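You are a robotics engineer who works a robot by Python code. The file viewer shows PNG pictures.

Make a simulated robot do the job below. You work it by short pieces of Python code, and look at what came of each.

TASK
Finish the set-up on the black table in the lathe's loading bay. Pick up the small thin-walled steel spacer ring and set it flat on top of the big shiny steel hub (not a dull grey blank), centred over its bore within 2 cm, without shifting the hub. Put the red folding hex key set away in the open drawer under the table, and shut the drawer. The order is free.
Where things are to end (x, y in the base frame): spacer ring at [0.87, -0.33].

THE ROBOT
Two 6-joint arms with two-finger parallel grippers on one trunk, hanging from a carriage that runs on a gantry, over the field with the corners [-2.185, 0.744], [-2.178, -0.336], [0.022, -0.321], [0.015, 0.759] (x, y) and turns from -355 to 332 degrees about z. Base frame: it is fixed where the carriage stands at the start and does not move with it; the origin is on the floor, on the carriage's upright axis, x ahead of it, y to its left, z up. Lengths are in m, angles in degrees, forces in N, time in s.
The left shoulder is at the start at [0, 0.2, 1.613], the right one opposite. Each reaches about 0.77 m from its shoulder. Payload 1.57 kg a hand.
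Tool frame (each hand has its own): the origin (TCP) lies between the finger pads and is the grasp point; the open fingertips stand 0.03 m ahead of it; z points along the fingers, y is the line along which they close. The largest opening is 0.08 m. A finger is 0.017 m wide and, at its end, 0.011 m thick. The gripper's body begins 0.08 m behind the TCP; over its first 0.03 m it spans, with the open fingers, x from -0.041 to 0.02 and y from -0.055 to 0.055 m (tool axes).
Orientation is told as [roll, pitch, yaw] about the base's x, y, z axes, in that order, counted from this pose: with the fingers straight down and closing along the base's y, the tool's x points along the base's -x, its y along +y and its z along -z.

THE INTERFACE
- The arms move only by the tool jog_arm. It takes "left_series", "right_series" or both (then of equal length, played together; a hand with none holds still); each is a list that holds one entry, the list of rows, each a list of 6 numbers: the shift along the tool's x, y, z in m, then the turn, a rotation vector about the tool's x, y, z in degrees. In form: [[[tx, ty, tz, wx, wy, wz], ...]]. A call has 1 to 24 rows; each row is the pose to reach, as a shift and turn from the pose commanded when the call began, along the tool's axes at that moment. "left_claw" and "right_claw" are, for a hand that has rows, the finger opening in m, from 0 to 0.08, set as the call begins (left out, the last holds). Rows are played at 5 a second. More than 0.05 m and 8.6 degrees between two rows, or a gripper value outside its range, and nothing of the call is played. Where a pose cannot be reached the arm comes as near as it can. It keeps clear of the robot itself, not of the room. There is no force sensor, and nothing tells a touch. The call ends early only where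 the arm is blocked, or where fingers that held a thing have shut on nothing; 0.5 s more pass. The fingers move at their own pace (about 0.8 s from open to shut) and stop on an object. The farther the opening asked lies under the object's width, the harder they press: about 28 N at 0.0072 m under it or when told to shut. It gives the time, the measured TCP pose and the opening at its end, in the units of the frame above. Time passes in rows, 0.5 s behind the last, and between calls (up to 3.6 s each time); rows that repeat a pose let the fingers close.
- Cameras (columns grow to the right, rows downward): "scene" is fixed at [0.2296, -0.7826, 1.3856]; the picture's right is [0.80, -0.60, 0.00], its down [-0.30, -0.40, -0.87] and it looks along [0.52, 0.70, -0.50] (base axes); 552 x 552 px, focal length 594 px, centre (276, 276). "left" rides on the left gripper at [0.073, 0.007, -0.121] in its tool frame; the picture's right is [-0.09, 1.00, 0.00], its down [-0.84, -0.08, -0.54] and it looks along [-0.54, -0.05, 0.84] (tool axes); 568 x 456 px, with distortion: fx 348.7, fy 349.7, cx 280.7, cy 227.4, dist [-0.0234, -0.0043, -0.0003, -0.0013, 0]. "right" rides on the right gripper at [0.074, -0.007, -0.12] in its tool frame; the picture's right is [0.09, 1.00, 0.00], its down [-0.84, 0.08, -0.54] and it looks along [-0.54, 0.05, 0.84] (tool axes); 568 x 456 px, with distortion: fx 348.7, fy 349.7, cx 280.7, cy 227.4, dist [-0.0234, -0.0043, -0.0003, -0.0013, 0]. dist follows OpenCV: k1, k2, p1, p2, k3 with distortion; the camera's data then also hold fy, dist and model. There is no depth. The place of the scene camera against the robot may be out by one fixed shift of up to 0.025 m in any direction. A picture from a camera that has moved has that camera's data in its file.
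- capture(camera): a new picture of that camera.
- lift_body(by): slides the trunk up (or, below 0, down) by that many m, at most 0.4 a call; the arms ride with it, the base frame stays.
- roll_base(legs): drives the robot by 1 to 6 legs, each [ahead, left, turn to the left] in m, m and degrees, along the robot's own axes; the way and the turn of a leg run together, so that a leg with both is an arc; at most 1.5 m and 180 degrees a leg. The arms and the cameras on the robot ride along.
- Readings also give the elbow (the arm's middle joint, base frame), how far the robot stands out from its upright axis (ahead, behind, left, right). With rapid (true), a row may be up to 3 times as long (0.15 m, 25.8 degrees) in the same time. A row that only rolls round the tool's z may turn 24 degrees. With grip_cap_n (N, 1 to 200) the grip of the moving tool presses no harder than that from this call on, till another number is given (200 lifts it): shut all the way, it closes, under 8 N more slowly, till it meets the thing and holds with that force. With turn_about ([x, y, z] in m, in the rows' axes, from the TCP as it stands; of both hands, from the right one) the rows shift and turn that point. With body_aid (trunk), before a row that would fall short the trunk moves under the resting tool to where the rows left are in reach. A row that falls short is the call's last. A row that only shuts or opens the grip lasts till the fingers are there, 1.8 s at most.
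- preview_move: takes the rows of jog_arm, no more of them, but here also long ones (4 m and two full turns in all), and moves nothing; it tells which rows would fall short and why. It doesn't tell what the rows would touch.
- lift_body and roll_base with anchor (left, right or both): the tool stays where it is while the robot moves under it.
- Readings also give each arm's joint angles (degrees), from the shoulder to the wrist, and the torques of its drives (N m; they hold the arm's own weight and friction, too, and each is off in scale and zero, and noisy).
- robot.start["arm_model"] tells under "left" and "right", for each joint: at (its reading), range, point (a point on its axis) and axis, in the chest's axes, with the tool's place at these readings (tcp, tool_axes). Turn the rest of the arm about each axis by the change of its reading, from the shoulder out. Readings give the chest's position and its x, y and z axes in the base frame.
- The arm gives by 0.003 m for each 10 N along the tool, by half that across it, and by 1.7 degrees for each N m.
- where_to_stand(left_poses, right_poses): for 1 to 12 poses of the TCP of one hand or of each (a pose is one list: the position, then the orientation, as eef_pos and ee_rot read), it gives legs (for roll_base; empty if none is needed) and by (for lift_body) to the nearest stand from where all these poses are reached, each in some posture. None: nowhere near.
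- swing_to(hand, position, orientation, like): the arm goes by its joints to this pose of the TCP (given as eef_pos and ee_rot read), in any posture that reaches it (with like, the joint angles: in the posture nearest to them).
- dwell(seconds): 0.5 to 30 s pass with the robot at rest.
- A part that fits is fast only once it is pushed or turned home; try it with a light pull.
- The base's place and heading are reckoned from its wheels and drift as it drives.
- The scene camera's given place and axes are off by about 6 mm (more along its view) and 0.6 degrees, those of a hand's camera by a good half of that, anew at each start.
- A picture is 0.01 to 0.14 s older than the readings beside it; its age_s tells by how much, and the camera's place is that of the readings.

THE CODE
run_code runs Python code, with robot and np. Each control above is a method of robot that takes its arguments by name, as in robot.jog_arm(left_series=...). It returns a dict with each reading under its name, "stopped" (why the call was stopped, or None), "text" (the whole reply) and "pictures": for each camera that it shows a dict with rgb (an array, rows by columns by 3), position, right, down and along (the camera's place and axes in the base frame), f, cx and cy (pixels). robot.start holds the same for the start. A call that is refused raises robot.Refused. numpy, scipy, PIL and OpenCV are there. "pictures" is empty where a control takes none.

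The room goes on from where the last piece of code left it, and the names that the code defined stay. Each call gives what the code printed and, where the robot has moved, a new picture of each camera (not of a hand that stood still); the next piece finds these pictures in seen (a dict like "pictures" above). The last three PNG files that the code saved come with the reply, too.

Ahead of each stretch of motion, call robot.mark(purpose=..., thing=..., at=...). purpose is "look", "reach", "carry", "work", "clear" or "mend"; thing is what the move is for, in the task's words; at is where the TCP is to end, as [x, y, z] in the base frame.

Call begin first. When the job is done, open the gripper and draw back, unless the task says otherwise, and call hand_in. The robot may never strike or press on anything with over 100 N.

Request:
begin()

```text
The code runs in /workdir/runs/start0.
time: 0.0
left_eef_pos: [0.229, 0.2, 1.0001]
left_ee_rot: [-0.1, -28.7, 0.2]
left_width: 0.0798
left_joint angles: [0.0, -21.9, 0.0, 89.0, 0.0, -38.4, 0.0]
left_joint torques: [0.3, 0.31, -0.13, 3.66, 0.01, 0.57, -0.01]
left_elbow: [-0.0797, 0.199, 1.3186]
right_eef_pos: [0.37, -0.2763, 1.0004]
right_ee_rot: [0.0, -0.1, 0.0]
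right_width: 0.0803
right_joint angles: [11.7, 35.9, 0.0, 19.1, 0.0, -55.0, -11.7]
right_joint torques: [1.59, 11.15, 0.55, 3.46, -0.2, -0.06, -0.31]
right_elbow: [0.2011, -0.2424, 1.3863]
trunk travel left (down, up): [-0.612, 0.024]
robot x, y, heading: [0.0016, -0.0003, -0.1]
stands out: [0.415, 0.141, 0.263, 0.331]
chest position: [0.0001, -0.0008, 1.6123]
chest axes: [[1.0, 0.0, 0.0], [0.0, 1.0, 0.0], [0.0, 0.0, 1.0]]
at 0 s; pictures: scene, right, left
```

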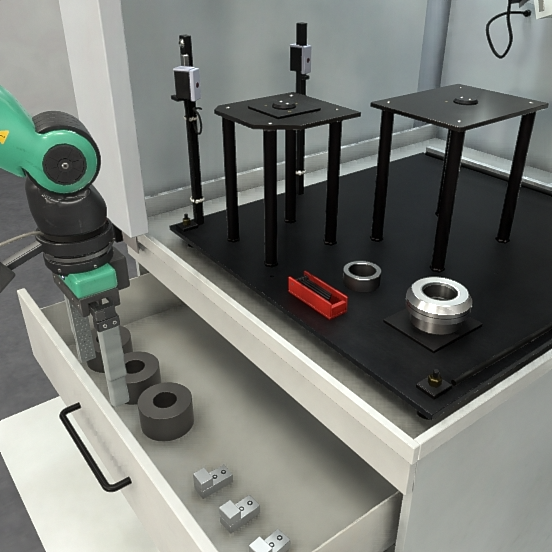

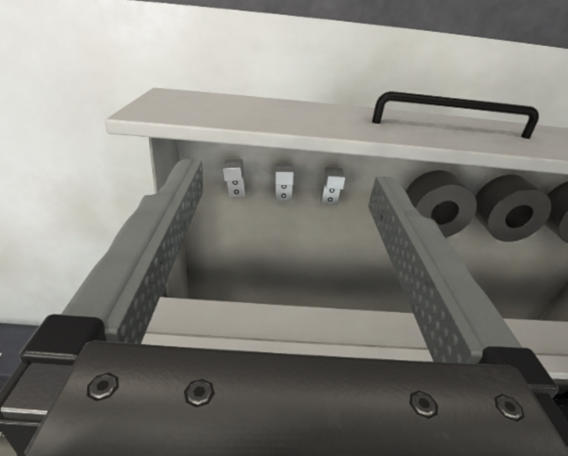

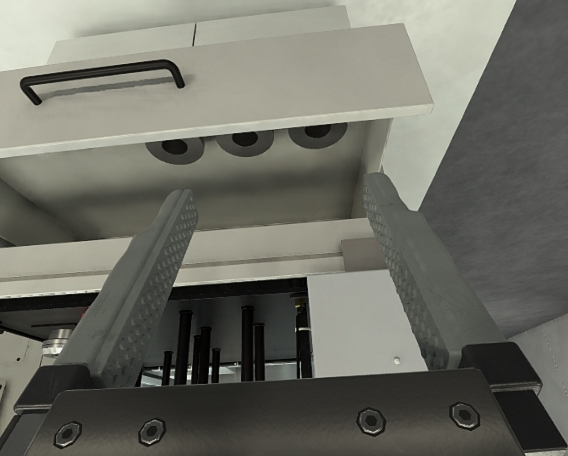

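```python
import numpy as np, json
from PIL import Image
s=robot.start
for k,v in s.items():
    if k not in('pictures',): print(k, v)
for c,p in s['pictures'].items():
    print(c,{k:v for k,v in p.items() if k!='rgb'})
    Image.fromarray(p['rgb']).save(f'{c}0.png')
im=Image.fromarray(s['pictures']['scene']['rgb'])
im.crop((270,230,500,400)).resize((1150,850),Image.BICUBIC).save('a.png')
im.resize((1104,1104),Image.BICUBIC).save('b.png')
```

```text
stopped None
text time: 0.0
left_eef_pos: [0.229, 0.2, 1.0001]
left_ee_rot: [-0.1, -28.7, 0.2]
left_width: 0.0798
left_joint angles: [0.0, -21.9, 0.0, 89.0, 0.0, -38.4, 0.0]
left_joint torques: [0.3, 0.31, -0.13, 3.66, 0.01, 0.57, -0.01]
left_elbow: [-0.0797, 0.199, 1.3186]
right_eef_pos: [0.37, -0.2763, 1.0004]
right_ee_rot: [0.0, -0.1, 0.0]
right_width: 0.0803
right_joint angles: [11.7, 35.9, 0.0, 19.1, 0.0, -55.0, -11.7]
right_joint torques: [1.59, 11.15, 0.55, 3.46, -0.2, -0.06, -0.31]
right_elbow: [0.2011, -0.2424, 1.3863]
trunk travel left (down, up): [-0.612, 0.024]
robot x, y, heading: [0.0016, -0.0003, -0.1]
stands out: [0.415, 0.141, 0.263, 0.331]
chest position: [0.0001, -0.0008, 1.6123]
chest axes: [[1.0, 0.0, 0.0], [0.0, 1.0, 0.0], [0.0, 0.0, 1.0]]
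time 0.0
left_eef_pos [0.229, 0.2, 1.0001]
left_ee_rot [-0.1, -28.7, 0.2]
left_width 0.0798
left_joint angles [0.0, -21.9, 0.0, 89.0, 0.0, -38.4, 0.0]
left_joint torques [0.3, 0.31, -0.13, 3.66, 0.01, 0.57, -0.01]
left_elbow [-0.0797, 0.199, 1.3186]
right_eef_pos [0.37, -0.2763, 1.0004]
right_ee_rot [0.0, -0.1, 0.0]
right_width 0.0803
right_joint angles [11.7, 35.9, 0.0, 19.1, 0.0, -55.0, -11.7]
right_joint torques [1.59, 11.15, 0.55, 3.46, -0.2, -0.06, -0.31]
right_elbow [0.2011, -0.2424, 1.3863]
trunk travel left (down, up) [-0.612, 0.024]
robot x, y, heading [0.0016, -0.0003, -0.1]
stands out [0.415, 0.141, 0.263, 0.331]
chest position [0.0001, -0.0008, 1.6123]
chest axes [[1.0, 0.0, 0.0], [0.0, 1.0, 0.0], [0.0, 0.0, 1.0]]
arm_model {'left': {'at': [-0.03, -21.94, 0.0, 88.98, -0.01, -38.36, 0.03], 'range': [[-107.0, 107.0], [-66.0, 124.0], [0.0, 0.0], [2.0, 147.0], [-164.0, 164.0], [-55.0, 115.0], [-172.0, 172.0]], 'point': [[0.0, 0.1996, 0.0952], [0.0, 0.1996, 0.0], [-0.034, 0.1996, -0.0843], [-0.0822, 0.1996, -0.2934], [-0.0259, 0.1996, -0.3536], [0.1213, 0.1995, -0.4159], [0.1549, 0.1995, -0.4773]], 'axis': [[0.0, 0.0, 1.0], [-0.0005, -1.0, 0.0], [0.0, 0.0, 0.0], [-0.0005, -1.0, 0.0], [-0.9208, 0.0004, 0.3901], [-0.0005, -1.0, -0.0001], [-0.4798, 0.0001, 0.8774]], 'slides': [False, False, False, False, False, False, False], 'tcp': [0.2292, 0.1995, -0.6133], 'tool_axes': [[-0.8774, 0.0, -0.4798], [0.0001, 1.0, -0.0001], [0.4798, -0.0001, -0.8774]]}, 'right': {'at': [11.72, 35.89, 0.0, 19.12, 0.0, -55.0, -11.72], 'range': [[-107.0, 107.0], [-66.0, 124.0], [0.0, 0.0], [2.0, 147.0], [-164.0, 164.0], [-55.0, 115.0], [-172.0, 172.0]], 'point': [[0.0, -0.1996, 0.0952], [0.0, -0.1996, 0.0], [0.0522, -0.2104, -0.0736], [0.2004, -0.2411, -0.2258], [0.242, -0.2498, -0.2963],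 [0.3702, -0.2764, -0.388], [0.3702, -0.2764, -0.458]], 'axis': [[0.0, 0.0, -1.0], [-0.2031, -0.9792, 0.0], [0.0, 0.0, 0.0], [-0.2031, -0.9792, 0.0], [0.8022, -0.1664, -0.5735], [-0.2031, -0.9792, 0.0001], [0.0001, -0.0001, -1.0]], 'slides': [False, False, False, False, False, False, False], 'tcp': [0.3702, -0.2764, -0.613], 'tool_axes': [[-1.0, -0.0001, -0.0001], [-0.0001, 1.0, -0.0001], [0.0001, -0.0001, -1.0]]}}
scene {'position': array([ 0.2296, -0.7826,  1.3856]), 'right': array([ 0.8036, -0.5952,  0.    ]), 'down': array([-0.2979, -0.4022, -0.8657]), 'along': array([ 0.5153,  0.6957, -0.5005]), 'f': 593.7, 'cx': 276.0, 'cy': 276.0, 'age_s': 0.103}
right {'position': array([ 0.2957, -0.2831,  1.1229]), 'right': array([-0.0935,  0.9956,  0.0014]), 'down': array([0.8367, 0.0778, 0.5421]), 'along': array([ 0.5397,  0.0518, -0.8403]), 'f': 348.7, 'cx': 280.7, 'cy': 227.4, 'fy': 349.7, 'dist': array([-0.0234, -0.0043, -0.0003, -0.0013,  0.    ]), 'model': 'radial', 'age_s': 0.04}
left {'position': array([0.1075, 0.2053, 1.0694]), 'right': array([0.081 , 0.9957, 0.0428]), 'down': array([ 0.4751, -0.0763,  0.8766]), 'along': array([ 0.8761, -0.0507, -0.4793]), 'f': 348.7, 'cx': 280.7, 'cy': 227.4, 'fy': 349.7, 'dist': array([-0.0234, -0.0043, -0.0003, -0.0013,  0.    ]), 'model': 'radial', 'age_s': 0.022}
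at 0 s; pictures: left0.png, a.png, b.png
```

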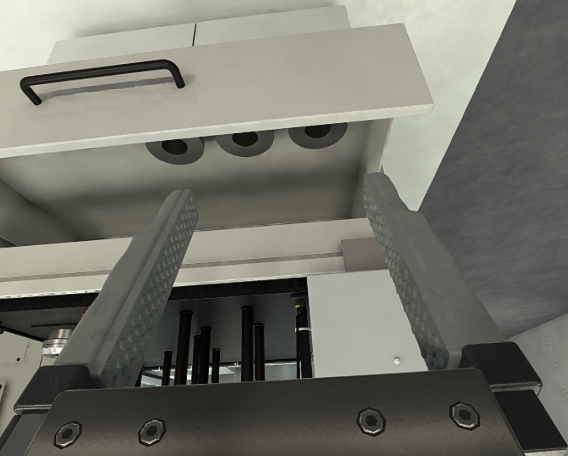

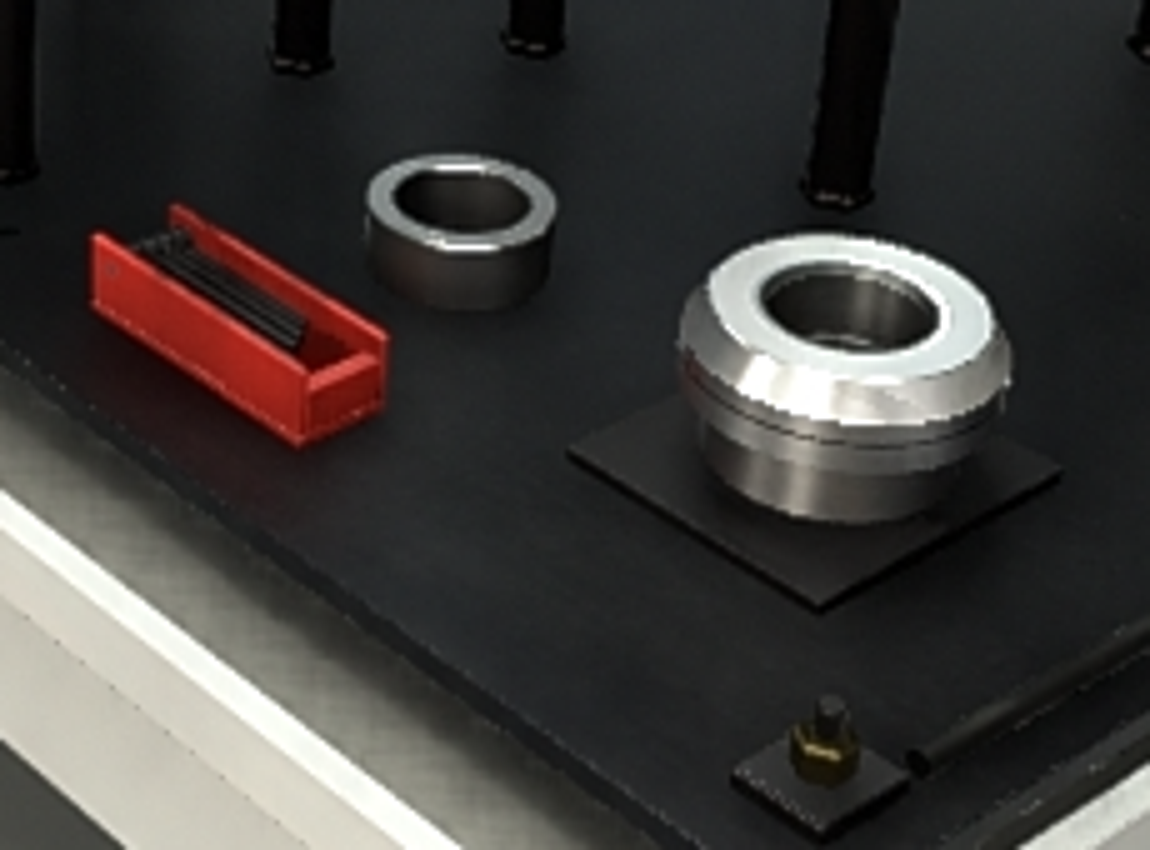

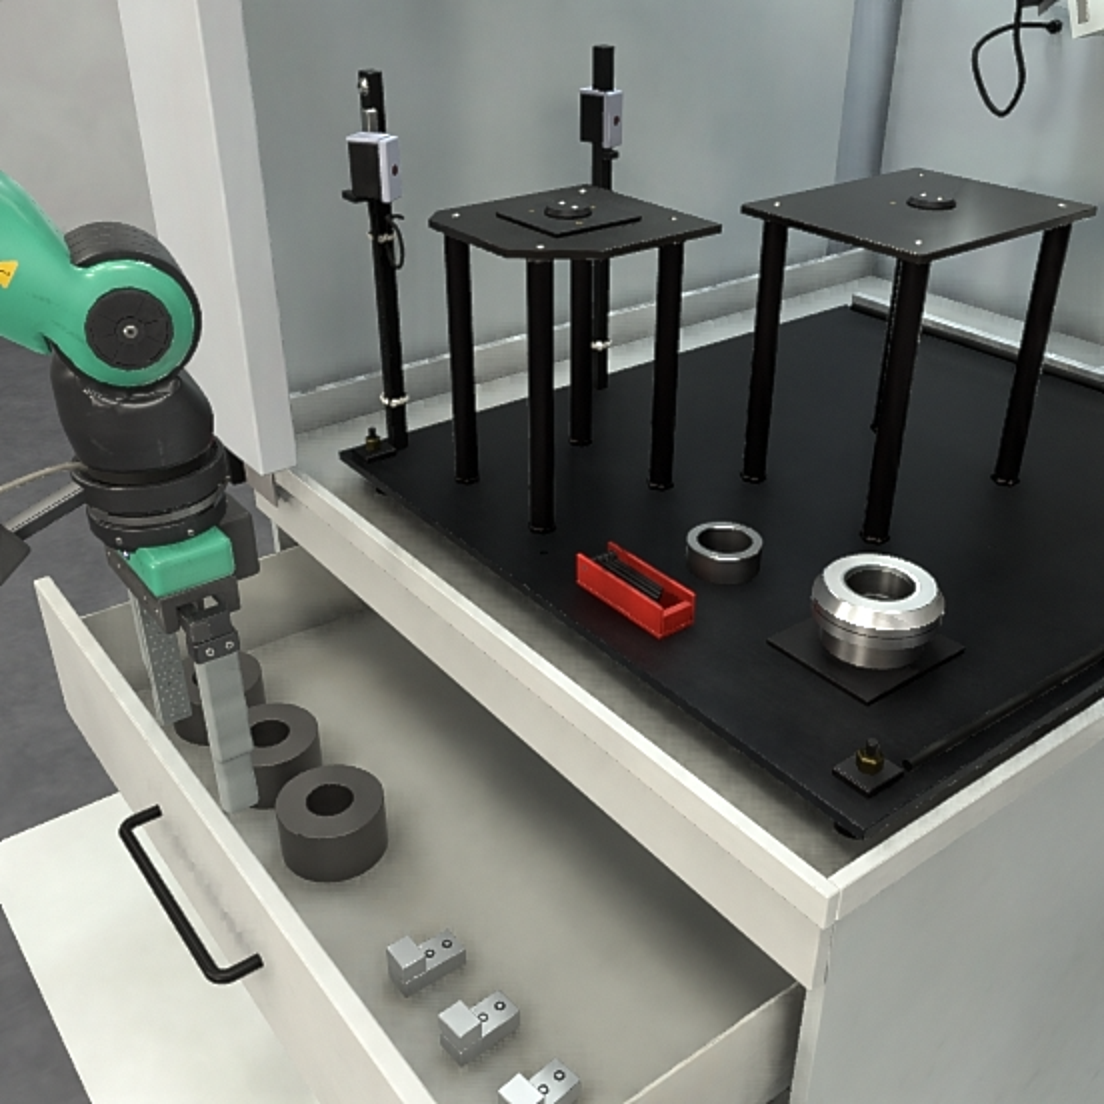

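```python
import cv2
from scipy.spatial.transform import Rotation as Rot
P0=s['pictures']
def ray(p,u,v):
    if 'dist' in p:
        K=np.array([[p['f'],0,p['cx']],[0,p['fy'],p['cy']],[0,0,1]])
        x,y=cv2.undistortPoints(np.array([[[u,v]]],float),K,np.array(p['dist'],float))[0,0]
    else:
        x,y=(u-p['cx'])/p['f'],(v-p['cy'])/p['f']
    d=np.array(p['along'])+x*np.array(p['right'])+y*np.array(p['down'])
    return np.array(p['position'],float),d/np.linalg.norm(d)
def onz(p,u,v,z):
    o,d=ray(p,u,v); return o+d*(z-o[2])/d[2]
def onax(p,u,v,ax,val):
    o,d=ray(p,u,v); return o+d*(val-o[ax])/d[ax]
def proj(p,X):
    d=np.array(X,float)-p['position']
    x,y=d@p['right']/(d@p['along']),d@p['down']/(d@p['along'])
    if 'dist' in p:
        k1,k2,p1,p2,k3=p['dist'];r2=x*x+y*y
        q=1+k1*r2+k2*r2*r2
        x,y=x*q+2*p1*x*y+p2*(r2+2*x*x),y*q+p1*(r2+2*y*y)+2*p2*x*y
        return np.array([p['cx']+p['f']*x,p['cy']+p['fy']*y])
    return np.array([p['cx']+p['f']*x,p['cy']+p['f']*y])
def tri(*obs):
    A=np.zeros((3,3));b=np.zeros(3);rs=[]
    for p,u,v in obs:
        o,d=ray(p,u,v);M=np.eye(3)-np.outer(d,d);A+=M;b+=M@o;rs.append((o,M))
    X=np.linalg.solve(A,b)
    return X.round(4),[round(float(np.linalg.norm(M@(X-o))),4) for o,M in rs]
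def zoom(p,box,name,k=5,grid=10,gain=1.0):
    from PIL import ImageDraw
    a=p['rgb']
    if gain!=1: a=(255*(a/255.)**(1/gain)).astype(np.uint8)
    im=Image.fromarray(a).crop(box).resize(((box[2]-box[0])*k,(box[3]-box[1])*k),Image.BICUBIC)
    d=ImageDraw.Draw(im)
    for u in range((box[0]//grid+1)*grid,box[2],grid):
        x=(u-box[0]+.5)*k; d.line([(x,0),(x,8)],fill=(255,255,0)); d.text((x-8,10),str(u),fill=(255,255,0))
    for v in range((box[1]//grid+1)*grid,box[3],grid):
        y=(v-box[1]+.5)*k; d.line([(0,y),(8,y)],fill=(255,255,0)); d.text((10,y-5),str(v),fill=(255,255,0))
    im.save(name)
S,Rr,L=P0['scene'],P0['right'],P0['left']
print('hub top',onax(S,439.5,290.5,0,0.87),onax(S,439.5,290.5,1,-0.33))
print('handle foot R',tri((S,129,481),(Rr,377,121),(L,38,101)))
print('handle foot L',tri((S,79,406),(Rr,526,135),(L,181,85)))
print('blank1',tri((S,165,400),(Rr,446,212),(L,174,147)))
print('front top corner L',tri((S,17,290),(L,433,104)))
print('jaw1 screw',tri((S,223.5,472),(Rr,331,195)))
zoom(Rr,(80,60,568,456),'a.png',2,20)
zoom(L,(0,220,420,400),'b.png',3,20,1.5)
```

```text
hub top [ 0.87       -0.32428053  0.92756226] [ 0.86200831 -0.33        0.93327821]
handle foot R (array([ 0.4185, -0.1461,  0.6654]), [0.004, 0.0055, 0.0021])
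handle foot L (array([0.417 , 0.0607, 0.6658]), [0.0048, 0.0064, 0.0024])
blank1 (array([0.5531, 0.002 , 0.6491]), [0.0048, 0.0064, 0.0024])
front top corner L (array([0.423 , 0.3818, 0.7431]), [0.0013, 0.0013])
jaw1 screw (array([ 0.5672, -0.1711,  0.6001]), [0.0073, 0.0073])
at 0 s; pictures: a.png, b.png
```

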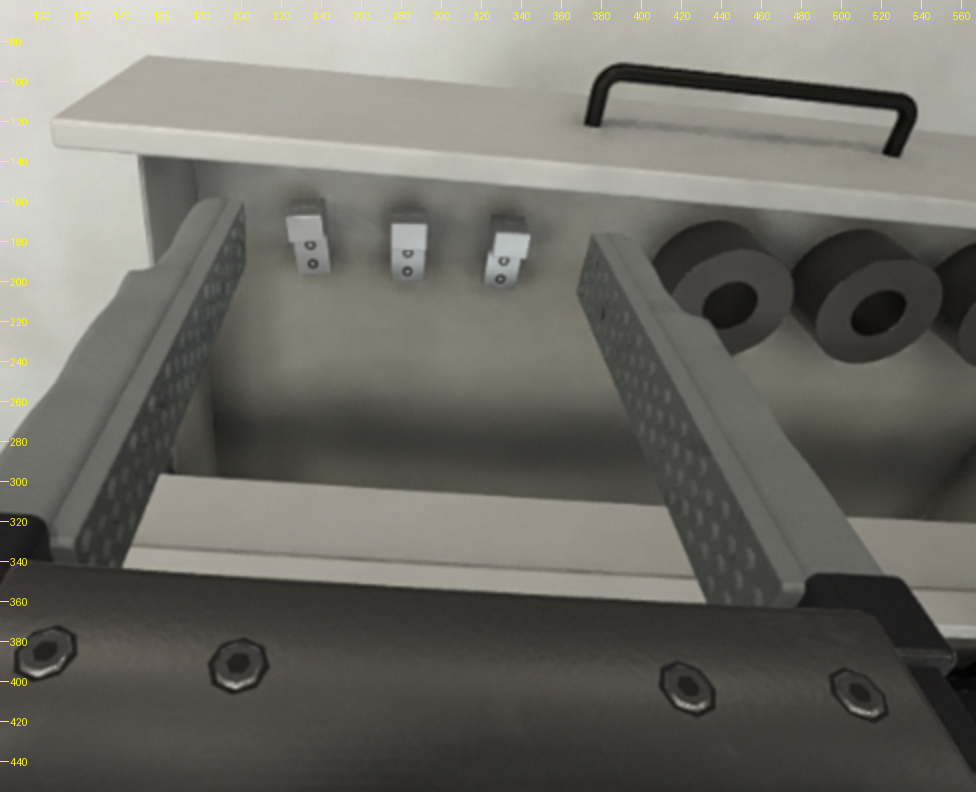

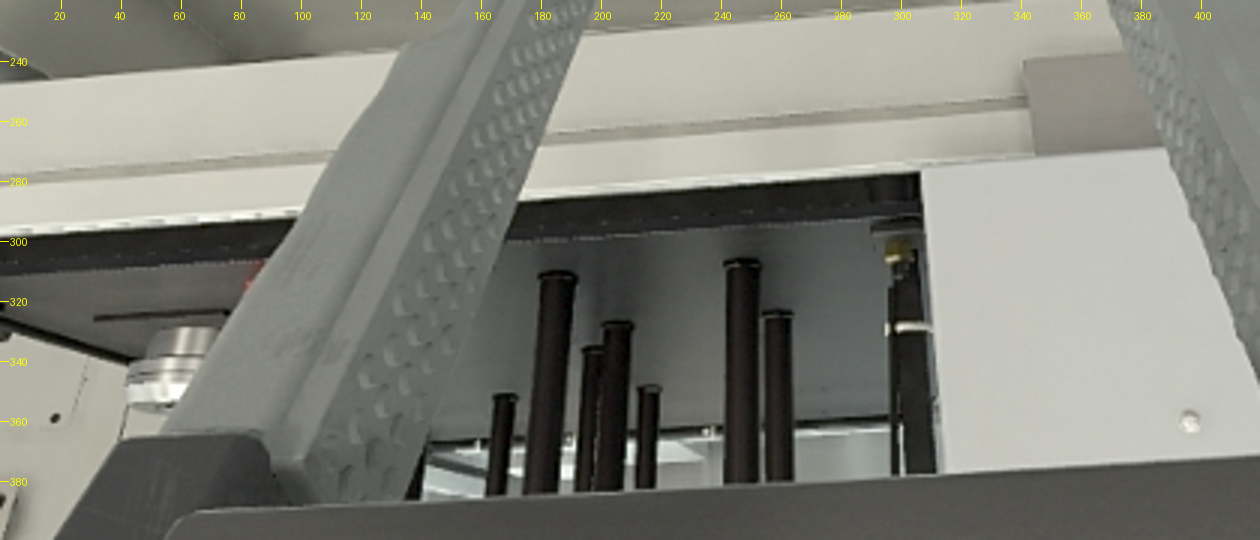

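```python
print('post near',tri((S,270.5,263),(L,185,312)))
print('post left',tri((S,233,239),(L,246.5,308)))
print('post 3',tri((S,330,242),(L,205,328)))
print('nut',tri((S,186.5,223),(L,299,303)))
print('plate corner',tri((S,434,350),(L,31,325)))
print('R front top corner',onz(Rr,106,119,0.743),onz(Rr,107,132,0.743), onax(Rr,153,88,0,0.42))
print('L front',onax(L,433,104,0,0.42),onax(L,403,23,0,0.42))
print('handle foot R',tri((Rr,377,121),(L,38,101)))
print('handle foot L',tri((Rr,526,135),(L,181,85)))
print('blank',tri((Rr,445,212),(L,174,147)),tri((Rr,518,216),(L,245,139)))
for sy in(-1,1):
    print(proj(S,[0.37,-0.2763+sy*0.045,0.9704]), proj(Rr,[0.37,-0.2763+sy*0.04,0.9704]))
zoom(S,(50,280,200,430),'a.png',6,10)
zoom(S,(270,240,400,340),'b.png',8,10,1.5)
zoom(S,(370,260,500,360),'c.png',8,10,1.3)
```

```text
post near (array([ 0.7741, -0.0311,  0.877 ]), [0.0009, 0.0009])
post left (array([0.7741, 0.0915, 0.8762]), [0.0015, 0.0015])
post 3 (array([ 0.9152, -0.03  ,  0.8767]), [0.0015, 0.0015])
nut (array([0.7307, 0.195 , 0.8847]), [0.0027, 0.0027])
plate corner (array([ 0.8057, -0.377 ,  0.878 ]), [0.0009, 0.0009])
R front top corner [ 0.41817247 -0.46152967  0.743     ] [ 0.43266115 -0.46286957  0.743     ] [ 0.42       -0.46327174  0.57164674]
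L front [0.42       0.38019247 0.74439531] [0.42       0.38005921 0.57693869]
handle foot R (array([ 0.4149, -0.1443,  0.6691]), [0.0029, 0.0029])
handle foot L (array([0.4127, 0.0613, 0.6702]), [0.0033, 0.0033])
blank (array([0.548 , 0.0023, 0.6532]), [0.003, 0.003]) (array([0.5455, 0.1255, 0.6514]), [0.0036, 0.0036])
[116.24607755 406.45650965] [196.55199989 178.96571945]
[ 83.39869285 361.76878377] [361.07505989 192.91289004]
at 0 s; pictures: a.png, b.png, c.png
```

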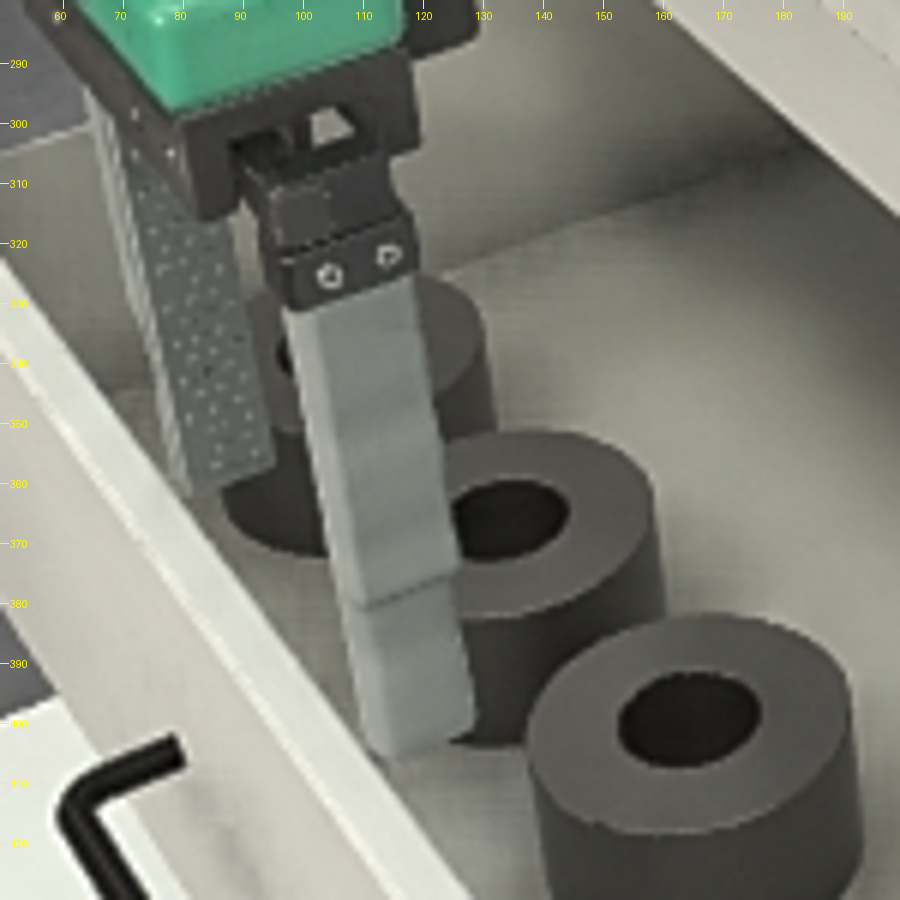

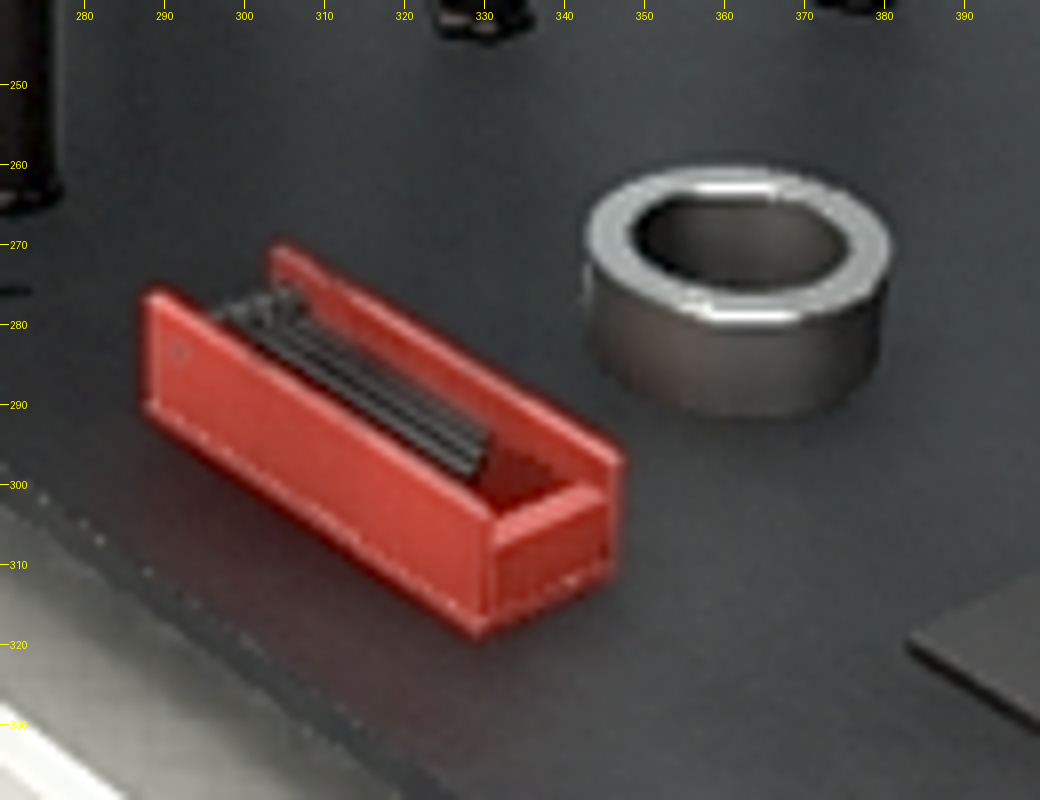

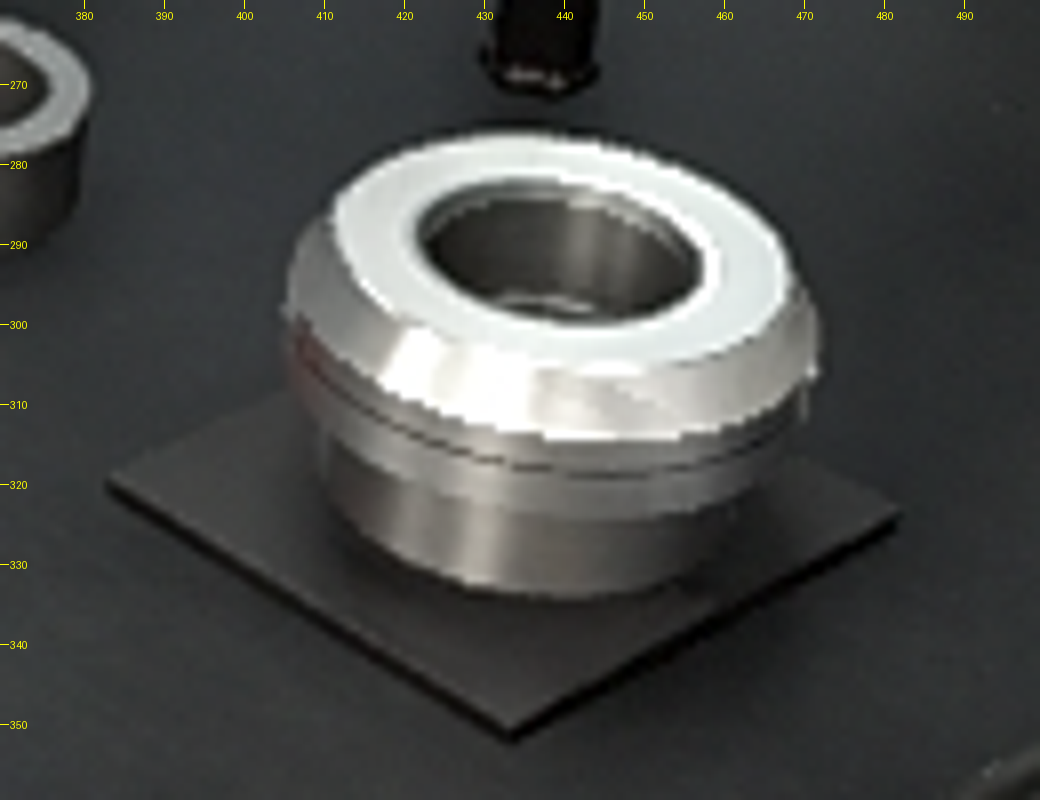

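```python
np.set_printoptions(precision=4,suppress=True)
zt=0.875
for n,(u,v) in dict(k1=(287.5,290.5),k2=(329.5,319),k3=(346,311)).items(): print(n,onz(S,u,v,zt))
for h in(0.022,0.025,0.028):
  print(h,[onz(S,u,v,zt+h) for u,v in[(287.5,276.5),(330.5,304.5),(347.5,296.5),(305,269.5)]])
  print(' ring',[onz(S,u,v,zt+h) for u,v in[(362,270),(343,269.5),(381,270.5),(363,280),(361,260.5)]])
print('ring bottom front',onz(S,362,291.5,zt))
for z in(0.925,0.93,0.935):
    print(z,[onz(S,u,v,z) for u,v in[(439.5,290.7),(421.5,289),(457.5,293),(411,288),(468,295)]])
print('plate',[onz(S,u,v,zt+.003) for u,v in[(383,319.5),(433.5,350.5),(482,323)]])
print('posts',[onz(S,u,v,zt) for u,v in[(270.5,263),(330,242),(377,238),(437.5,268),(502.5,240)]])
print('stand top',onax(S,270,123,0,0.774),onax(S,459,121,0,0.985))
for z in(1.1,): print([onz(S,u,v,z) for u,v in[(371,103),(459,127),(549,104),(459,84),(270,126),(361,113),(214,109)]])
print('front lip', tri((S,418,443),(Rr,150,345)))
print('door corner',tri((S,130,237),(L,307,277)))
print(onax(S,148,233,2,0.86))
print('fascia corner',tri((S,408,494),(Rr,160,297)))
print(robot.where_to_stand(right_poses=[[0.87,-0.33,0.97,0,0,0]]))
for pit in(-20,-30,-45,-60):
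  print(pit,robot.where_to_stand(right_poses=[[0.87,-0.33,0.97,0,pit,0]])['text'])
```

```text
k1 [ 0.7421 -0.1225  0.875 ]
k2 [ 0.7429 -0.2269  0.875 ]
k3 [ 0.7781 -0.2255  0.875 ]
0.022 [array([ 0.7468, -0.116 ,  0.897 ]), array([ 0.7477, -0.2222,  0.897 ]), array([ 0.784 , -0.2205,  0.897 ]), array([ 0.7847, -0.1149,  0.897 ])]
 ring [array([ 0.8602, -0.173 ,  0.897 ]), array([ 0.8358, -0.1528,  0.897 ]), array([ 0.8846, -0.1931,  0.897 ]), array([ 0.8386, -0.198 ,  0.897 ]), array([ 0.882 , -0.1477,  0.897 ])]
0.025 [array([ 0.7437, -0.1201,  0.9   ]), array([ 0.7445, -0.2256,  0.9   ]), array([ 0.7806, -0.224 ,  0.9   ]), array([ 0.7813, -0.119 ,  0.9   ])]
 ring [array([ 0.8564, -0.1767,  0.9   ]), array([ 0.8321, -0.1567,  0.9   ]), array([ 0.8806, -0.1967,  0.9   ]), array([ 0.8348, -0.2016,  0.9   ]), array([ 0.878 , -0.1516,  0.9   ])]
0.028 [array([ 0.7405, -0.1242,  0.903 ]), array([ 0.7413, -0.229 ,  0.903 ]), array([ 0.7772, -0.2274,  0.903 ]), array([ 0.7778, -0.1231,  0.903 ])]
 ring [array([ 0.8525, -0.1805,  0.903 ]), array([ 0.8284, -0.1605,  0.903 ]), array([ 0.8765, -0.2004,  0.903 ]), array([ 0.8311, -0.2052,  0.903 ]), array([ 0.874 , -0.1555,  0.903 ])]
ring bottom front [ 0.8386 -0.1979  0.875 ]
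0.925 [array([ 0.8731, -0.3221,  0.925 ]), array([ 0.8554, -0.3029,  0.925 ]), array([ 0.8894, -0.3422,  0.925 ]), array([ 0.8449, -0.2916,  0.925 ]), array([ 0.8973, -0.355 ,  0.925 ])]
0.93 [array([ 0.8661, -0.3271,  0.93  ]), array([ 0.8486, -0.3081,  0.93  ]), array([ 0.8822, -0.347 ,  0.93  ]), array([ 0.8382, -0.2969,  0.93  ]), array([ 0.89  , -0.3597,  0.93  ])]
0.935 [array([ 0.8592, -0.3321,  0.935 ]), array([ 0.8418, -0.3133,  0.935 ]), array([ 0.8751, -0.3518,  0.935 ]), array([ 0.8316, -0.3022,  0.935 ]), array([ 0.8828, -0.3643,  0.935 ])]
plate [array([ 0.8041, -0.2795,  0.878 ]), array([ 0.8055, -0.3765,  0.878 ]), array([ 0.917 , -0.3746,  0.878 ])]
posts [array([ 0.775 , -0.0297,  0.875 ]), array([ 0.9152, -0.03  ,  0.875 ]), array([ 0.9994, -0.0711,  0.875 ]), array([ 1.0004, -0.2194,  0.875 ]), array([ 1.1869, -0.2207,  0.875 ])]
stand top [ 0.774  -0.0318  1.127 ] [ 0.985 -0.228  1.139]
[array([1.0703, 0.0431, 1.1   ]), array([ 1.0744, -0.1643,  1.1   ]), array([ 1.3403, -0.1666,  1.1   ]), array([1.3425, 0.0492, 1.1   ]), array([0.8199, 0.0316, 1.1   ]), array([1.0035, 0.0008, 1.1   ]), array([0.8021, 0.1854, 1.1   ])]
front lip (array([ 0.7263, -0.432 ,  0.793 ]), [0.0001, 0.0001])
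door corner (array([0.6162, 0.2121, 0.8793]), [0.0017, 0.0017])
[0.6661 0.2417 0.86  ]
fascia corner (array([ 0.7119, -0.4397,  0.7105]), [0.0, 0.0])
{'stopped': None, 'text': 'legs: None\nby: None', 'legs': None, 'by': None, 'pictures': {}}
-20 legs: None
by: None
-30 legs: None
by: None
-45 legs: None
by: None
-60 legs: [[0.0204, -0.0773, 0.0], [0.0, 0.0, 60.0]]
by: -0.5
at 0 s; pictures: scene
```

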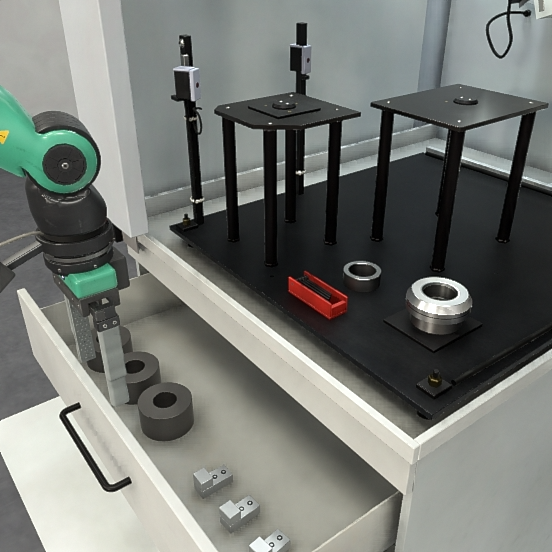

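```python
AM=s['arm_model']
def fk(q,side='right',full=False):
    m=AM[side];R=np.eye(3);t=np.zeros(3);pts=[]
    for i in range(7):
        p=np.array(m['point'][i]);a=np.array(m['axis'][i],float)
        pts.append(R@p+t)
        if np.linalg.norm(a)<.5: continue
        Ri=Rot.from_rotvec(a/np.linalg.norm(a)*np.radians(q[i]-m['at'][i])).as_matrix()
        t=t+R@(p-Ri@p);R=R@Ri
    T=R@np.array(m['tcp'])+t;A=R@np.array(m['tool_axes']).T
    return (T,A,np.array(pts)) if full else (T,A)
def Rz(d): return Rot.from_euler('z',d,degrees=True).as_matrix()
R0=np.diag([-1.,1,-1])
def rpy2R(r): return Rot.from_euler('xyz',r,degrees=True).as_matrix()@R0
def R2rpy(R): return Rot.from_matrix(R@R0.T).as_euler('xyz',degrees=True)
def tool(t,az,top=True):
    R=Rz(az)@rpy2R([0,-t,0])
    return R@Rz(180) if top else R
from scipy.optimize import least_squares
idx=[0,1,3,4,5,6]
lo=np.array([AM['right']['range'][i][0] for i in idx]);hi=np.array([AM['right']['range'][i][1] for i in idx])
def ik(p,R,st,q0):
    c=np.array([st[0],st[1],st[3]]);B=Rz(st[2])
    pl=B.T@(np.array(p)-c);Rl=B.T@R
    def f(x):
        q=np.zeros(7);q[idx]=x;T,A=fk(q)
        return np.r_[(T-pl)*1000,np.degrees(Rot.from_matrix(A@Rl.T).as_rotvec())*3]
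    r=least_squares(f,np.clip(np.array(q0,float)[idx],lo+.1,hi-.1),bounds=(lo,hi))
    q=np.zeros(7);q[idx]=r.x
    return q,np.linalg.norm(r.fun)
print(fk(s['right_joint angles']), rpy2R(s['left_ee_rot']), fk(s['left_joint angles'],'left')[1])
for st in ([0.02,-0.22,85,1.13],[0.02,-0.25,90,1.13],[0.02,-0.22,85,1.21]):
  print(st)
  for n,p,t,az in [('ring',[0.84,-0.185,0.905],42,35),('hub',[0.856,-0.335,0.96],42,20),('key',[0.76,-0.185,0.905],35,78),('drawer',[0.6,-0.1,0.615],35,50),('drawer2',[0.64,-0.25,0.615],35,25)]:
    for sg in(1,-1):
        q,e=ik(p,tool(t,az),st,[85,60,0,50,sg*140,60,0])
        if e<8: print(' ',n,q.round(0),round(e,1))
# lines of the fascia
def plane_line(p,a,b):
    o,d1=ray(p,*a);_,d2=ray(p,*b);n=np.cross(d1,d2);return o,n/np.linalg.norm(n)
for x in(0.66,0.67,0.68):
    print(x,'R',onax(Rr,160,297,0,x),onax(Rr,400,312,0,x),'L',onax(L,20,245,0,x),onax(L,340,221,0,x),'S',onax(S,408,494,0,x),onax(S,418,447,0,x))
zoom(Rr,(190,140,500,260),'a.png',4,10)
zoom(S,(130,370,430,552),'b.png',4,10)
```

```text
(array([ 0.3702, -0.2763, -0.613 ]), array([[-1.    , -0.0001, -0.0001],
       [-0.0001,  1.    , -0.0001],
       [ 0.0001, -0.0001, -1.    ]])) [[-0.8771 -0.0027  0.4802]
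 [-0.0031  1.     -0.0001]
 [-0.4802 -0.0015 -0.8771]] [[-0.8772 -0.      0.4801]
 [-0.0001  1.      0.    ]
 [-0.4801 -0.     -0.8772]]
[0.02, -0.22, 85, 1.13]
  ring [  89.   58.    0.   59. -155.   82.  -34.] 0.0
  hub [ 102.   68.    0.   49. -156.   82.  -32.] 0.0
  key [  93.   65.    0.   47. -144.  106.  -74.] 0.0
  drawer [  78.    6.    0.   84. -155.   65.  -48.] 0.0
  drawer2 [  97.    8.    0.   81. -157.   62.  -43.] 0.0
[0.02, -0.25, 90, 1.13]
  ring [  92.   57.    0.   60. -156.   82.  -33.] 0.0
  hub [ 105.   67.    0.   52. -157.   83.  -31.] 0.0
  key [  97.   64.    0.   48. -144.  106.  -72.] 0.0
  drawer [  80.    6.    0.   84. -156.   64.  -46.] 0.0
  drawer2 [ 100.    8.    0.   82. -158.   62.  -41.] 0.0
[0.02, -0.22, 85, 1.21]
  ring [  89.   53.    0.   49. -153.   69.  -41.] 0.0
  hub [ 102.   62.    0.   44. -155.   72.  -37.] 0.0
  key [  93.   62.    0.   35. -145.   93.  -83.] 0.0
  drawer [  78.   12.    0.   55. -147.   45.  -62.] 0.0
  drawer2 [  97.   15.    0.   51. -148.   41.  -57.] 0.0
0.66 R [ 0.66   -0.4202  0.7619] [ 0.66   -0.0713  0.7602] L [ 0.66   -0.3267  0.762 ] [0.66   0.2807 0.7634] S [ 0.66   -0.4766  0.7831] [ 0.66   -0.4797  0.8665]
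0.67 R [ 0.67   -0.4239  0.752 ] [ 0.67   -0.0655  0.7502] L [ 0.67   -0.3364  0.7565] [0.67   0.2821 0.7578] S [ 0.67   -0.4694  0.7691] [ 0.67   -0.4727  0.8544]
0.68 R [ 0.68   -0.4277  0.7421] [ 0.68   -0.0597  0.7403] L [ 0.68   -0.346   0.7509] [0.68   0.2834 0.7523] S [ 0.68   -0.4623  0.7551] [ 0.68   -0.4656  0.8424]
at 0 s; pictures: a.png, b.png
```

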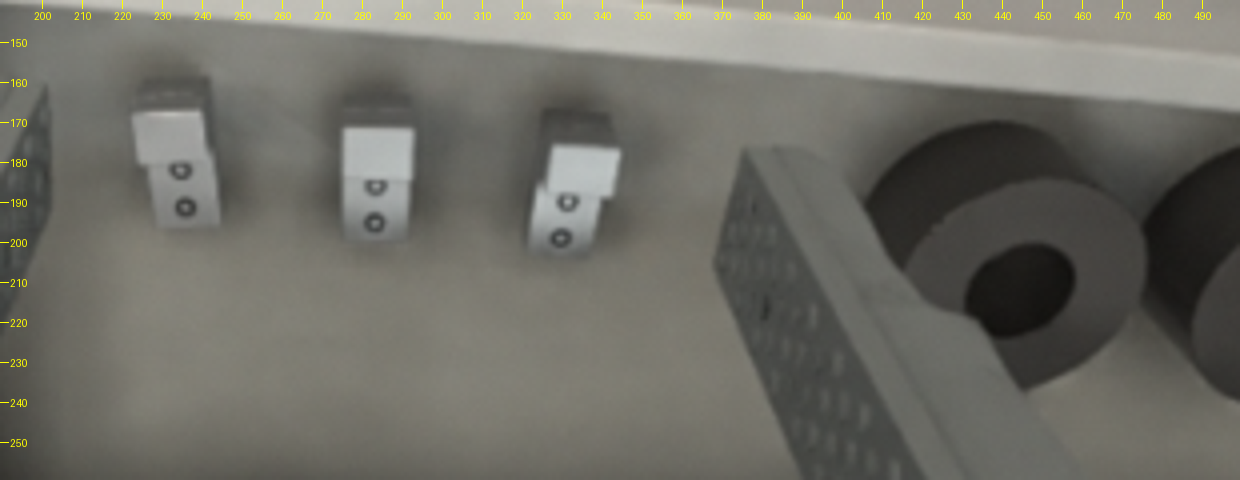

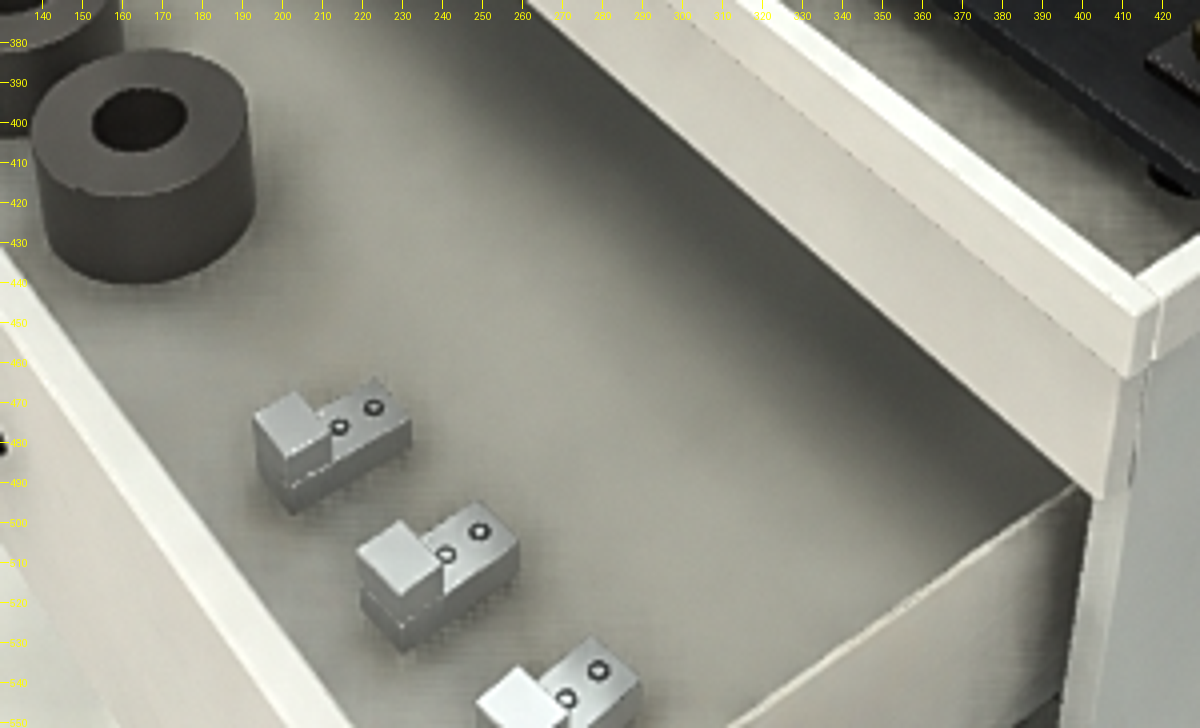

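```python
import copy
obs={
'hR':[('S',130,480.5),('R',376.5,121),('L',38,101)],
'hL':[('S',79.5,405),('R',525.5,136),('L',181,85)],
'b1':[('S',164.3,399.3),('R',444.5,212),('L',174,147)],
'b2':[('S',133.5,366),('R',518,215.5),('L',245,138)],
'j1a':[('S',222.8,471.3),('R',329.6,199)],
'j1b':[('S',214.3,476),('R',331.3,190)],
'j2a':[('S',249.3,502.3),('R',283,195)],
'j3a':[('S',279,537),('R',235.8,191.3)],
'fL':[('S',17,290),('L',433,104)],
'p1':[('S',270.5,263),('L',185,312)],
'p2':[('S',233,239),('L',246.5,308)],
'p3':[('S',330,242),('L',205,328)],
'nut':[('S',186.5,222),('L',299,303)],
'pl':[('S',433.5,350.5),('L',31,325.5)],
}
known={'tipR':([0.37,-0.2763-0.051,0.9704],[('S',121.5,403)]),'tipL':([0.37,-0.2763+0.04,0.9704],[('S',89,359.5)])}
cams={'S':S,'R':Rr,'L':L}
def adj(p,x):
    p=dict(p);Rm=Rot.from_rotvec(np.radians(x[3:])).as_matrix()
    p['position']=np.array(p['position'])+x[:3]/1000
    for k in('right','down','along'): p[k]=Rm@p[k]
    return p
names=list(obs)
X0=np.array([tri(*[(cams[c],u,v) for c,u,v in obs[n]])[0] for n in names])
def res(x):
    C={c:adj(cams[c],x[6*i:6*i+6]) for i,c in enumerate('SRL')}
    X=x[18:].reshape(-1,3)/1000;r=[]
    for n,P in zip(names,X):
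        for c,u,v in obs[n]: r+=list((proj(C[c],P)-[u,v])/0.8)
    for n,(P,o) in known.items():
        for c,u,v in o: r+=list((proj(C[c],P)-[u,v])/2)
    r+=list(x[:6]/[10,10,10,.5,.5,.5])+list(x[6:12]/[3,3,3,.3,.3,.3])+list(x[12:18]/[3,3,3,.3,.3,.3])
    return np.array(r)
r=least_squares(res,np.r_[np.zeros(18),X0.ravel()*1000])
print(r.x[:18].reshape(3,6),r.cost)
for n,P in zip(names,r.x[18:].reshape(-1,3)/1000): print(n,P)
xS=r.x[:6];S1=adj(S,xS);R1=adj(Rr,r.x[6:12]);L1=adj(L,r.x[12:18])
print('jaw1 foot',tri((S1,202.5,498),(R1,324.5,167)),'jaw2 foot',tri((S1,230,532),(R1,275,163.5)))
print('jaw1 far corners',tri((S1,223,464),(R1,336.5,204)),tri((S1,232.3,474),(R1,321,203)))
for x in(0.66,0.67,0.68):
    print(x,'R',onax(R1,160,297,0,x),'L',onax(L1,20,245,0,x),'S',onax(S1,404,494,0,x),onax(S1,413,447,0,x))
for z in (0.87,0.875,0.88):
  print(z,'ring',onz(S1,362,270,z+.025),'key',onz(S1,287.5,290.5,z),onz(S1,346,311,z),'hub',onz(S1,439.5,290.7,z+.055))
```

```text
[[-4.5395 -4.9963 -3.7574  0.2102 -0.0274  0.1643]
 [ 1.9186 -2.0647 -0.205  -0.0623 -0.1543 -0.0111]
 [-0.8453  0.1713 -1.8292  0.0475  0.252  -0.1073]] 4.120996630582377
hR [ 0.4177 -0.1472  0.6617]
hL [0.4162 0.0608 0.6635]
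b1 [0.5513 0.0009 0.6471]
b2 [0.5477 0.1257 0.645 ]
j1a [ 0.5624 -0.1792  0.6145]
j1b [ 0.5461 -0.1792  0.6143]
j2a [ 0.5626 -0.2565  0.6145]
j3a [ 0.563  -0.3336  0.6147]
fL [0.4155 0.3786 0.7445]
p1 [ 0.7691 -0.0306  0.8738]
p2 [0.7682 0.0917 0.8737]
p3 [ 0.9101 -0.0297  0.8733]
nut [0.7244 0.195  0.8837]
pl [ 0.8018 -0.3767  0.874 ]
jaw1 foot (array([ 0.5141, -0.1939,  0.5987]), [0.0002, 0.0002]) jaw2 foot (array([ 0.5153, -0.2739,  0.5999]), [0.0001, 0.0001])
jaw1 far corners (array([ 0.5709, -0.1662,  0.6146]), [0.0002, 0.0002]) (array([ 0.5727, -0.1918,  0.6125]), [0.0001, 0.0001])
0.66 R [ 0.66   -0.4216  0.7656] L [ 0.66   -0.3304  0.7555] S [ 0.66   -0.4685  0.7678] [ 0.66   -0.4709  0.8521]
0.67 R [ 0.67   -0.4254  0.7558] L [ 0.67   -0.3401  0.7499] S [ 0.67   -0.4611  0.7536] [ 0.67   -0.4637  0.8399]
0.68 R [ 0.68   -0.4292  0.7459] L [ 0.68   -0.3498  0.7442] S [ 0.68   -0.4538  0.7395] [ 0.68   -0.4564  0.8277]
0.87 ring [ 0.8552 -0.1734  0.895 ] key [ 0.7398 -0.1191  0.87  ] [ 0.776  -0.2231  0.87  ] hub [ 0.865  -0.3253  0.925 ]
0.875 ring [ 0.8487 -0.1797  0.9   ] key [ 0.7348 -0.1256  0.875 ] [ 0.7707 -0.2286  0.875 ] hub [ 0.858  -0.3304  0.93  ]
0.88 ring [ 0.8423 -0.186   0.905 ] key [ 0.7298 -0.1321  0.88  ] [ 0.7653 -0.2341  0.88  ] hub [ 0.851  -0.3355  0.935 ]
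at 0 s; pictures: none, as the robot has not moved
```

```python
for st in ([0.018,-0.21,80,1.212],[0.018,-0.21,80,1.612]):
  print(st)
  for n,p,t,az in [('pre',[0.64,-0.22,1.04],42,25),('pre2',[0.62,-0.2,1.03],42,30),('hov',[0.81,-0.2,0.98],42,30),('ring',[0.84,-0.185,0.9],42,30),('ringup',[0.84,-0.185,0.99],42,30),('hubup',[0.856,-0.335,0.99],42,15),('hub',[0.856,-0.335,0.955],42,15),('key',[0.755,-0.185,0.9],35,78),('keyup',[0.755,-0.185,0.97],35,78),('mid',[0.58,-0.13,0.93],35,45),('drawer',[0.59,-0.11,0.625],35,40),('drawer',[0.59,-0.11,0.625],35,30)]:
        q,e=ik(p,tool(t,az),st,[85,60,0,50,-140,60,0])
        if e<20: print(' ',n,q.round(0),round(e,1))
```

```text
[0.018, -0.21, 80, 1.212]
  hov [  84.   50.    0.   74. -158.   88.  -27.] 0.0
  ring [  82.   52.    0.   50. -157.   66.  -34.] 0.0
  ringup [  82.   57.    0.   61. -159.   81.  -28.] 0.0
  hubup [  95.   62.    0.   51. -160.   75.  -28.] 0.0
  hub [  95.   59.    0.   47. -159.   70.  -30.] 0.0
  key [  87.   61.    0.   35. -145.   92.  -83.] 0.0
  keyup [  87.   63.    0.   47. -144.  104.  -75.] 0.0
  mid [  75.   16.    0.  131. -155.  115.  -23.] 5.4
  drawer [  69.    7.    0.   65. -156.   43.  -43.] 0.0
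  drawer [  66.    5.    0.   67. -164.   39.  -26.] 2.8
[0.018, -0.21, 80, 1.612]
  pre [  88.    9.    0.   61. -145.   39.  -55.] 0.0
  pre2 [  86.    7.    0.   61. -141.   39.  -61.] 0.0
at 0 s; pictures: none, as the robot has not moved
```

```python
for t in(50,55,60):
 for x in(0.66,0.68,0.70):
  for z in(1.02,1.05,1.08):
    o=[ik([x,-0.21,z],tool(t,25),[0.018,-0.21,80,h],[85,30,0,60,-140,60,0]) for h in(1.612,1.41,1.212)]
    if max(e for q,e in o)<1: print(t,x,z,[q.round(0).tolist() for q,e in o])
```

```text
50 0.66 1.02 [[88.0, 18.0, 0.0, 34.0, -106.0, 25.0, -95.0], [88.0, 5.0, 0.0, 106.0, -154.0, 68.0, -33.0], [88.0, 28.0, 0.0, 130.0, -154.0, 110.0, -13.0]]
50 0.68 1.05 [[87.0, 16.0, 0.0, 47.0, -125.0, 30.0, -73.0], [87.0, 10.0, 0.0, 107.0, -155.0, 73.0, -30.0], [87.0, 35.0, 0.0, 125.0, -154.0, 113.0, -11.0]]
50 0.7 1.05 [[87.0, 23.0, 0.0, 36.0, -117.0, 27.0, -81.0], [87.0, 14.0, 0.0, 102.0, -155.0, 72.0, -30.0], [87.0, 37.0, 0.0, 120.0, -155.0, 110.0, -12.0]]
50 0.7 1.08 [[87.0, 17.0, 0.0, 55.0, -135.0, 34.0, -61.0], [87.0, 16.0, 0.0, 106.0, -156.0, 78.0, -27.0], [87.0, 42.0, 0.0, 120.0, -154.0, 115.0, -10.0]]
55 0.66 1.02 [[89.0, 23.0, 0.0, 18.0, -74.0, 28.0, -129.0], [89.0, 3.0, 0.0, 105.0, -149.0, 62.0, -37.0], [89.0, 24.0, 0.0, 131.0, -152.0, 104.0, -14.0]]
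55 0.66 1.05 [[89.0, 11.0, 0.0, 50.0, -111.0, 29.0, -87.0], [89.0, 4.0, 0.0, 111.0, -151.0, 68.0, -33.0], [89.0, 30.0, 0.0, 133.0, -151.0, 110.0, -10.0]]
55 0.66 1.08 [[89.0, 7.0, 0.0, 65.0, -126.0, 34.0, -70.0], [89.0, 6.0, 0.0, 116.0, -152.0, 74.0, -29.0], [89.0, 35.0, 0.0, 133.0, -150.0, 115.0, -7.0]]
55 0.68 1.05 [[88.0, 17.0, 0.0, 41.0, -105.0, 28.0, -93.0], [88.0, 8.0, 0.0, 106.0, -151.0, 67.0, -33.0], [88.0, 31.0, 0.0, 128.0, -152.0, 107.0, -12.0]]
55 0.68 1.08 [[88.0, 11.0, 0.0, 58.0, -124.0, 33.0, -72.0], [88.0, 9.0, 0.0, 112.0, -152.0, 73.0, -29.0], [88.0, 37.0, 0.0, 128.0, -151.0, 112.0, -9.0]]
55 0.7 1.05 [[88.0, 25.0, 0.0, 27.0, -93.0, 26.0, -107.0], [88.0, 11.0, 0.0, 101.0, -151.0, 65.0, -33.0], [88.0, 34.0, 0.0, 122.0, -153.0, 104.0, -13.0]]
55 0.7 1.08 [[88.0, 16.0, 0.0, 51.0, -121.0, 31.0, -76.0], [88.0, 13.0, 0.0, 107.0, -152.0, 72.0, -30.0], [88.0, 39.0, 0.0, 123.0, -152.0, 109.0, -10.0]]
60 0.66 1.05 [[90.0, 13.0, 0.0, 43.0, -91.0, 30.0, -108.0], [90.0, 2.0, 0.0, 110.0, -145.0, 61.0, -38.0], [90.0, 26.0, 0.0, 134.0, -149.0, 103.0, -12.0]]
60 0.66 1.08 [[90.0, 7.0, 0.0, 60.0, -110.0, 32.0, -86.0], [90.0, 3.0, 0.0, 115.0, -147.0, 67.0, -33.0], [90.0, 32.0, 0.0, 135.0, -148.0, 109.0, -8.0]]
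60 0.68 1.05 [[89.0, 19.0, 0.0, 31.0, -82.0, 30.0, -118.0], [89.0, 5.0, 0.0, 105.0, -146.0, 60.0, -37.0], [89.0, 28.0, 0.0, 129.0, -150.0, 100.0, -13.0]]
60 0.68 1.08 [[89.0, 12.0, 0.0, 53.0, -107.0, 31.0, -89.0], [89.0, 7.0, 0.0, 111.0, -148.0, 66.0, -33.0], [89.0, 33.0, 0.0, 130.0, -149.0, 106.0, -10.0]]
60 0.7 1.08 [[89.0, 17.0, 0.0, 45.0, -102.0, 30.0, -94.0], [89.0, 10.0, 0.0, 106.0, -148.0, 65.0, -33.0], [89.0, 35.0, 0.0, 125.0, -150.0, 103.0, -11.0]]
at 0 s; pictures: none, as the robot has not moved
```

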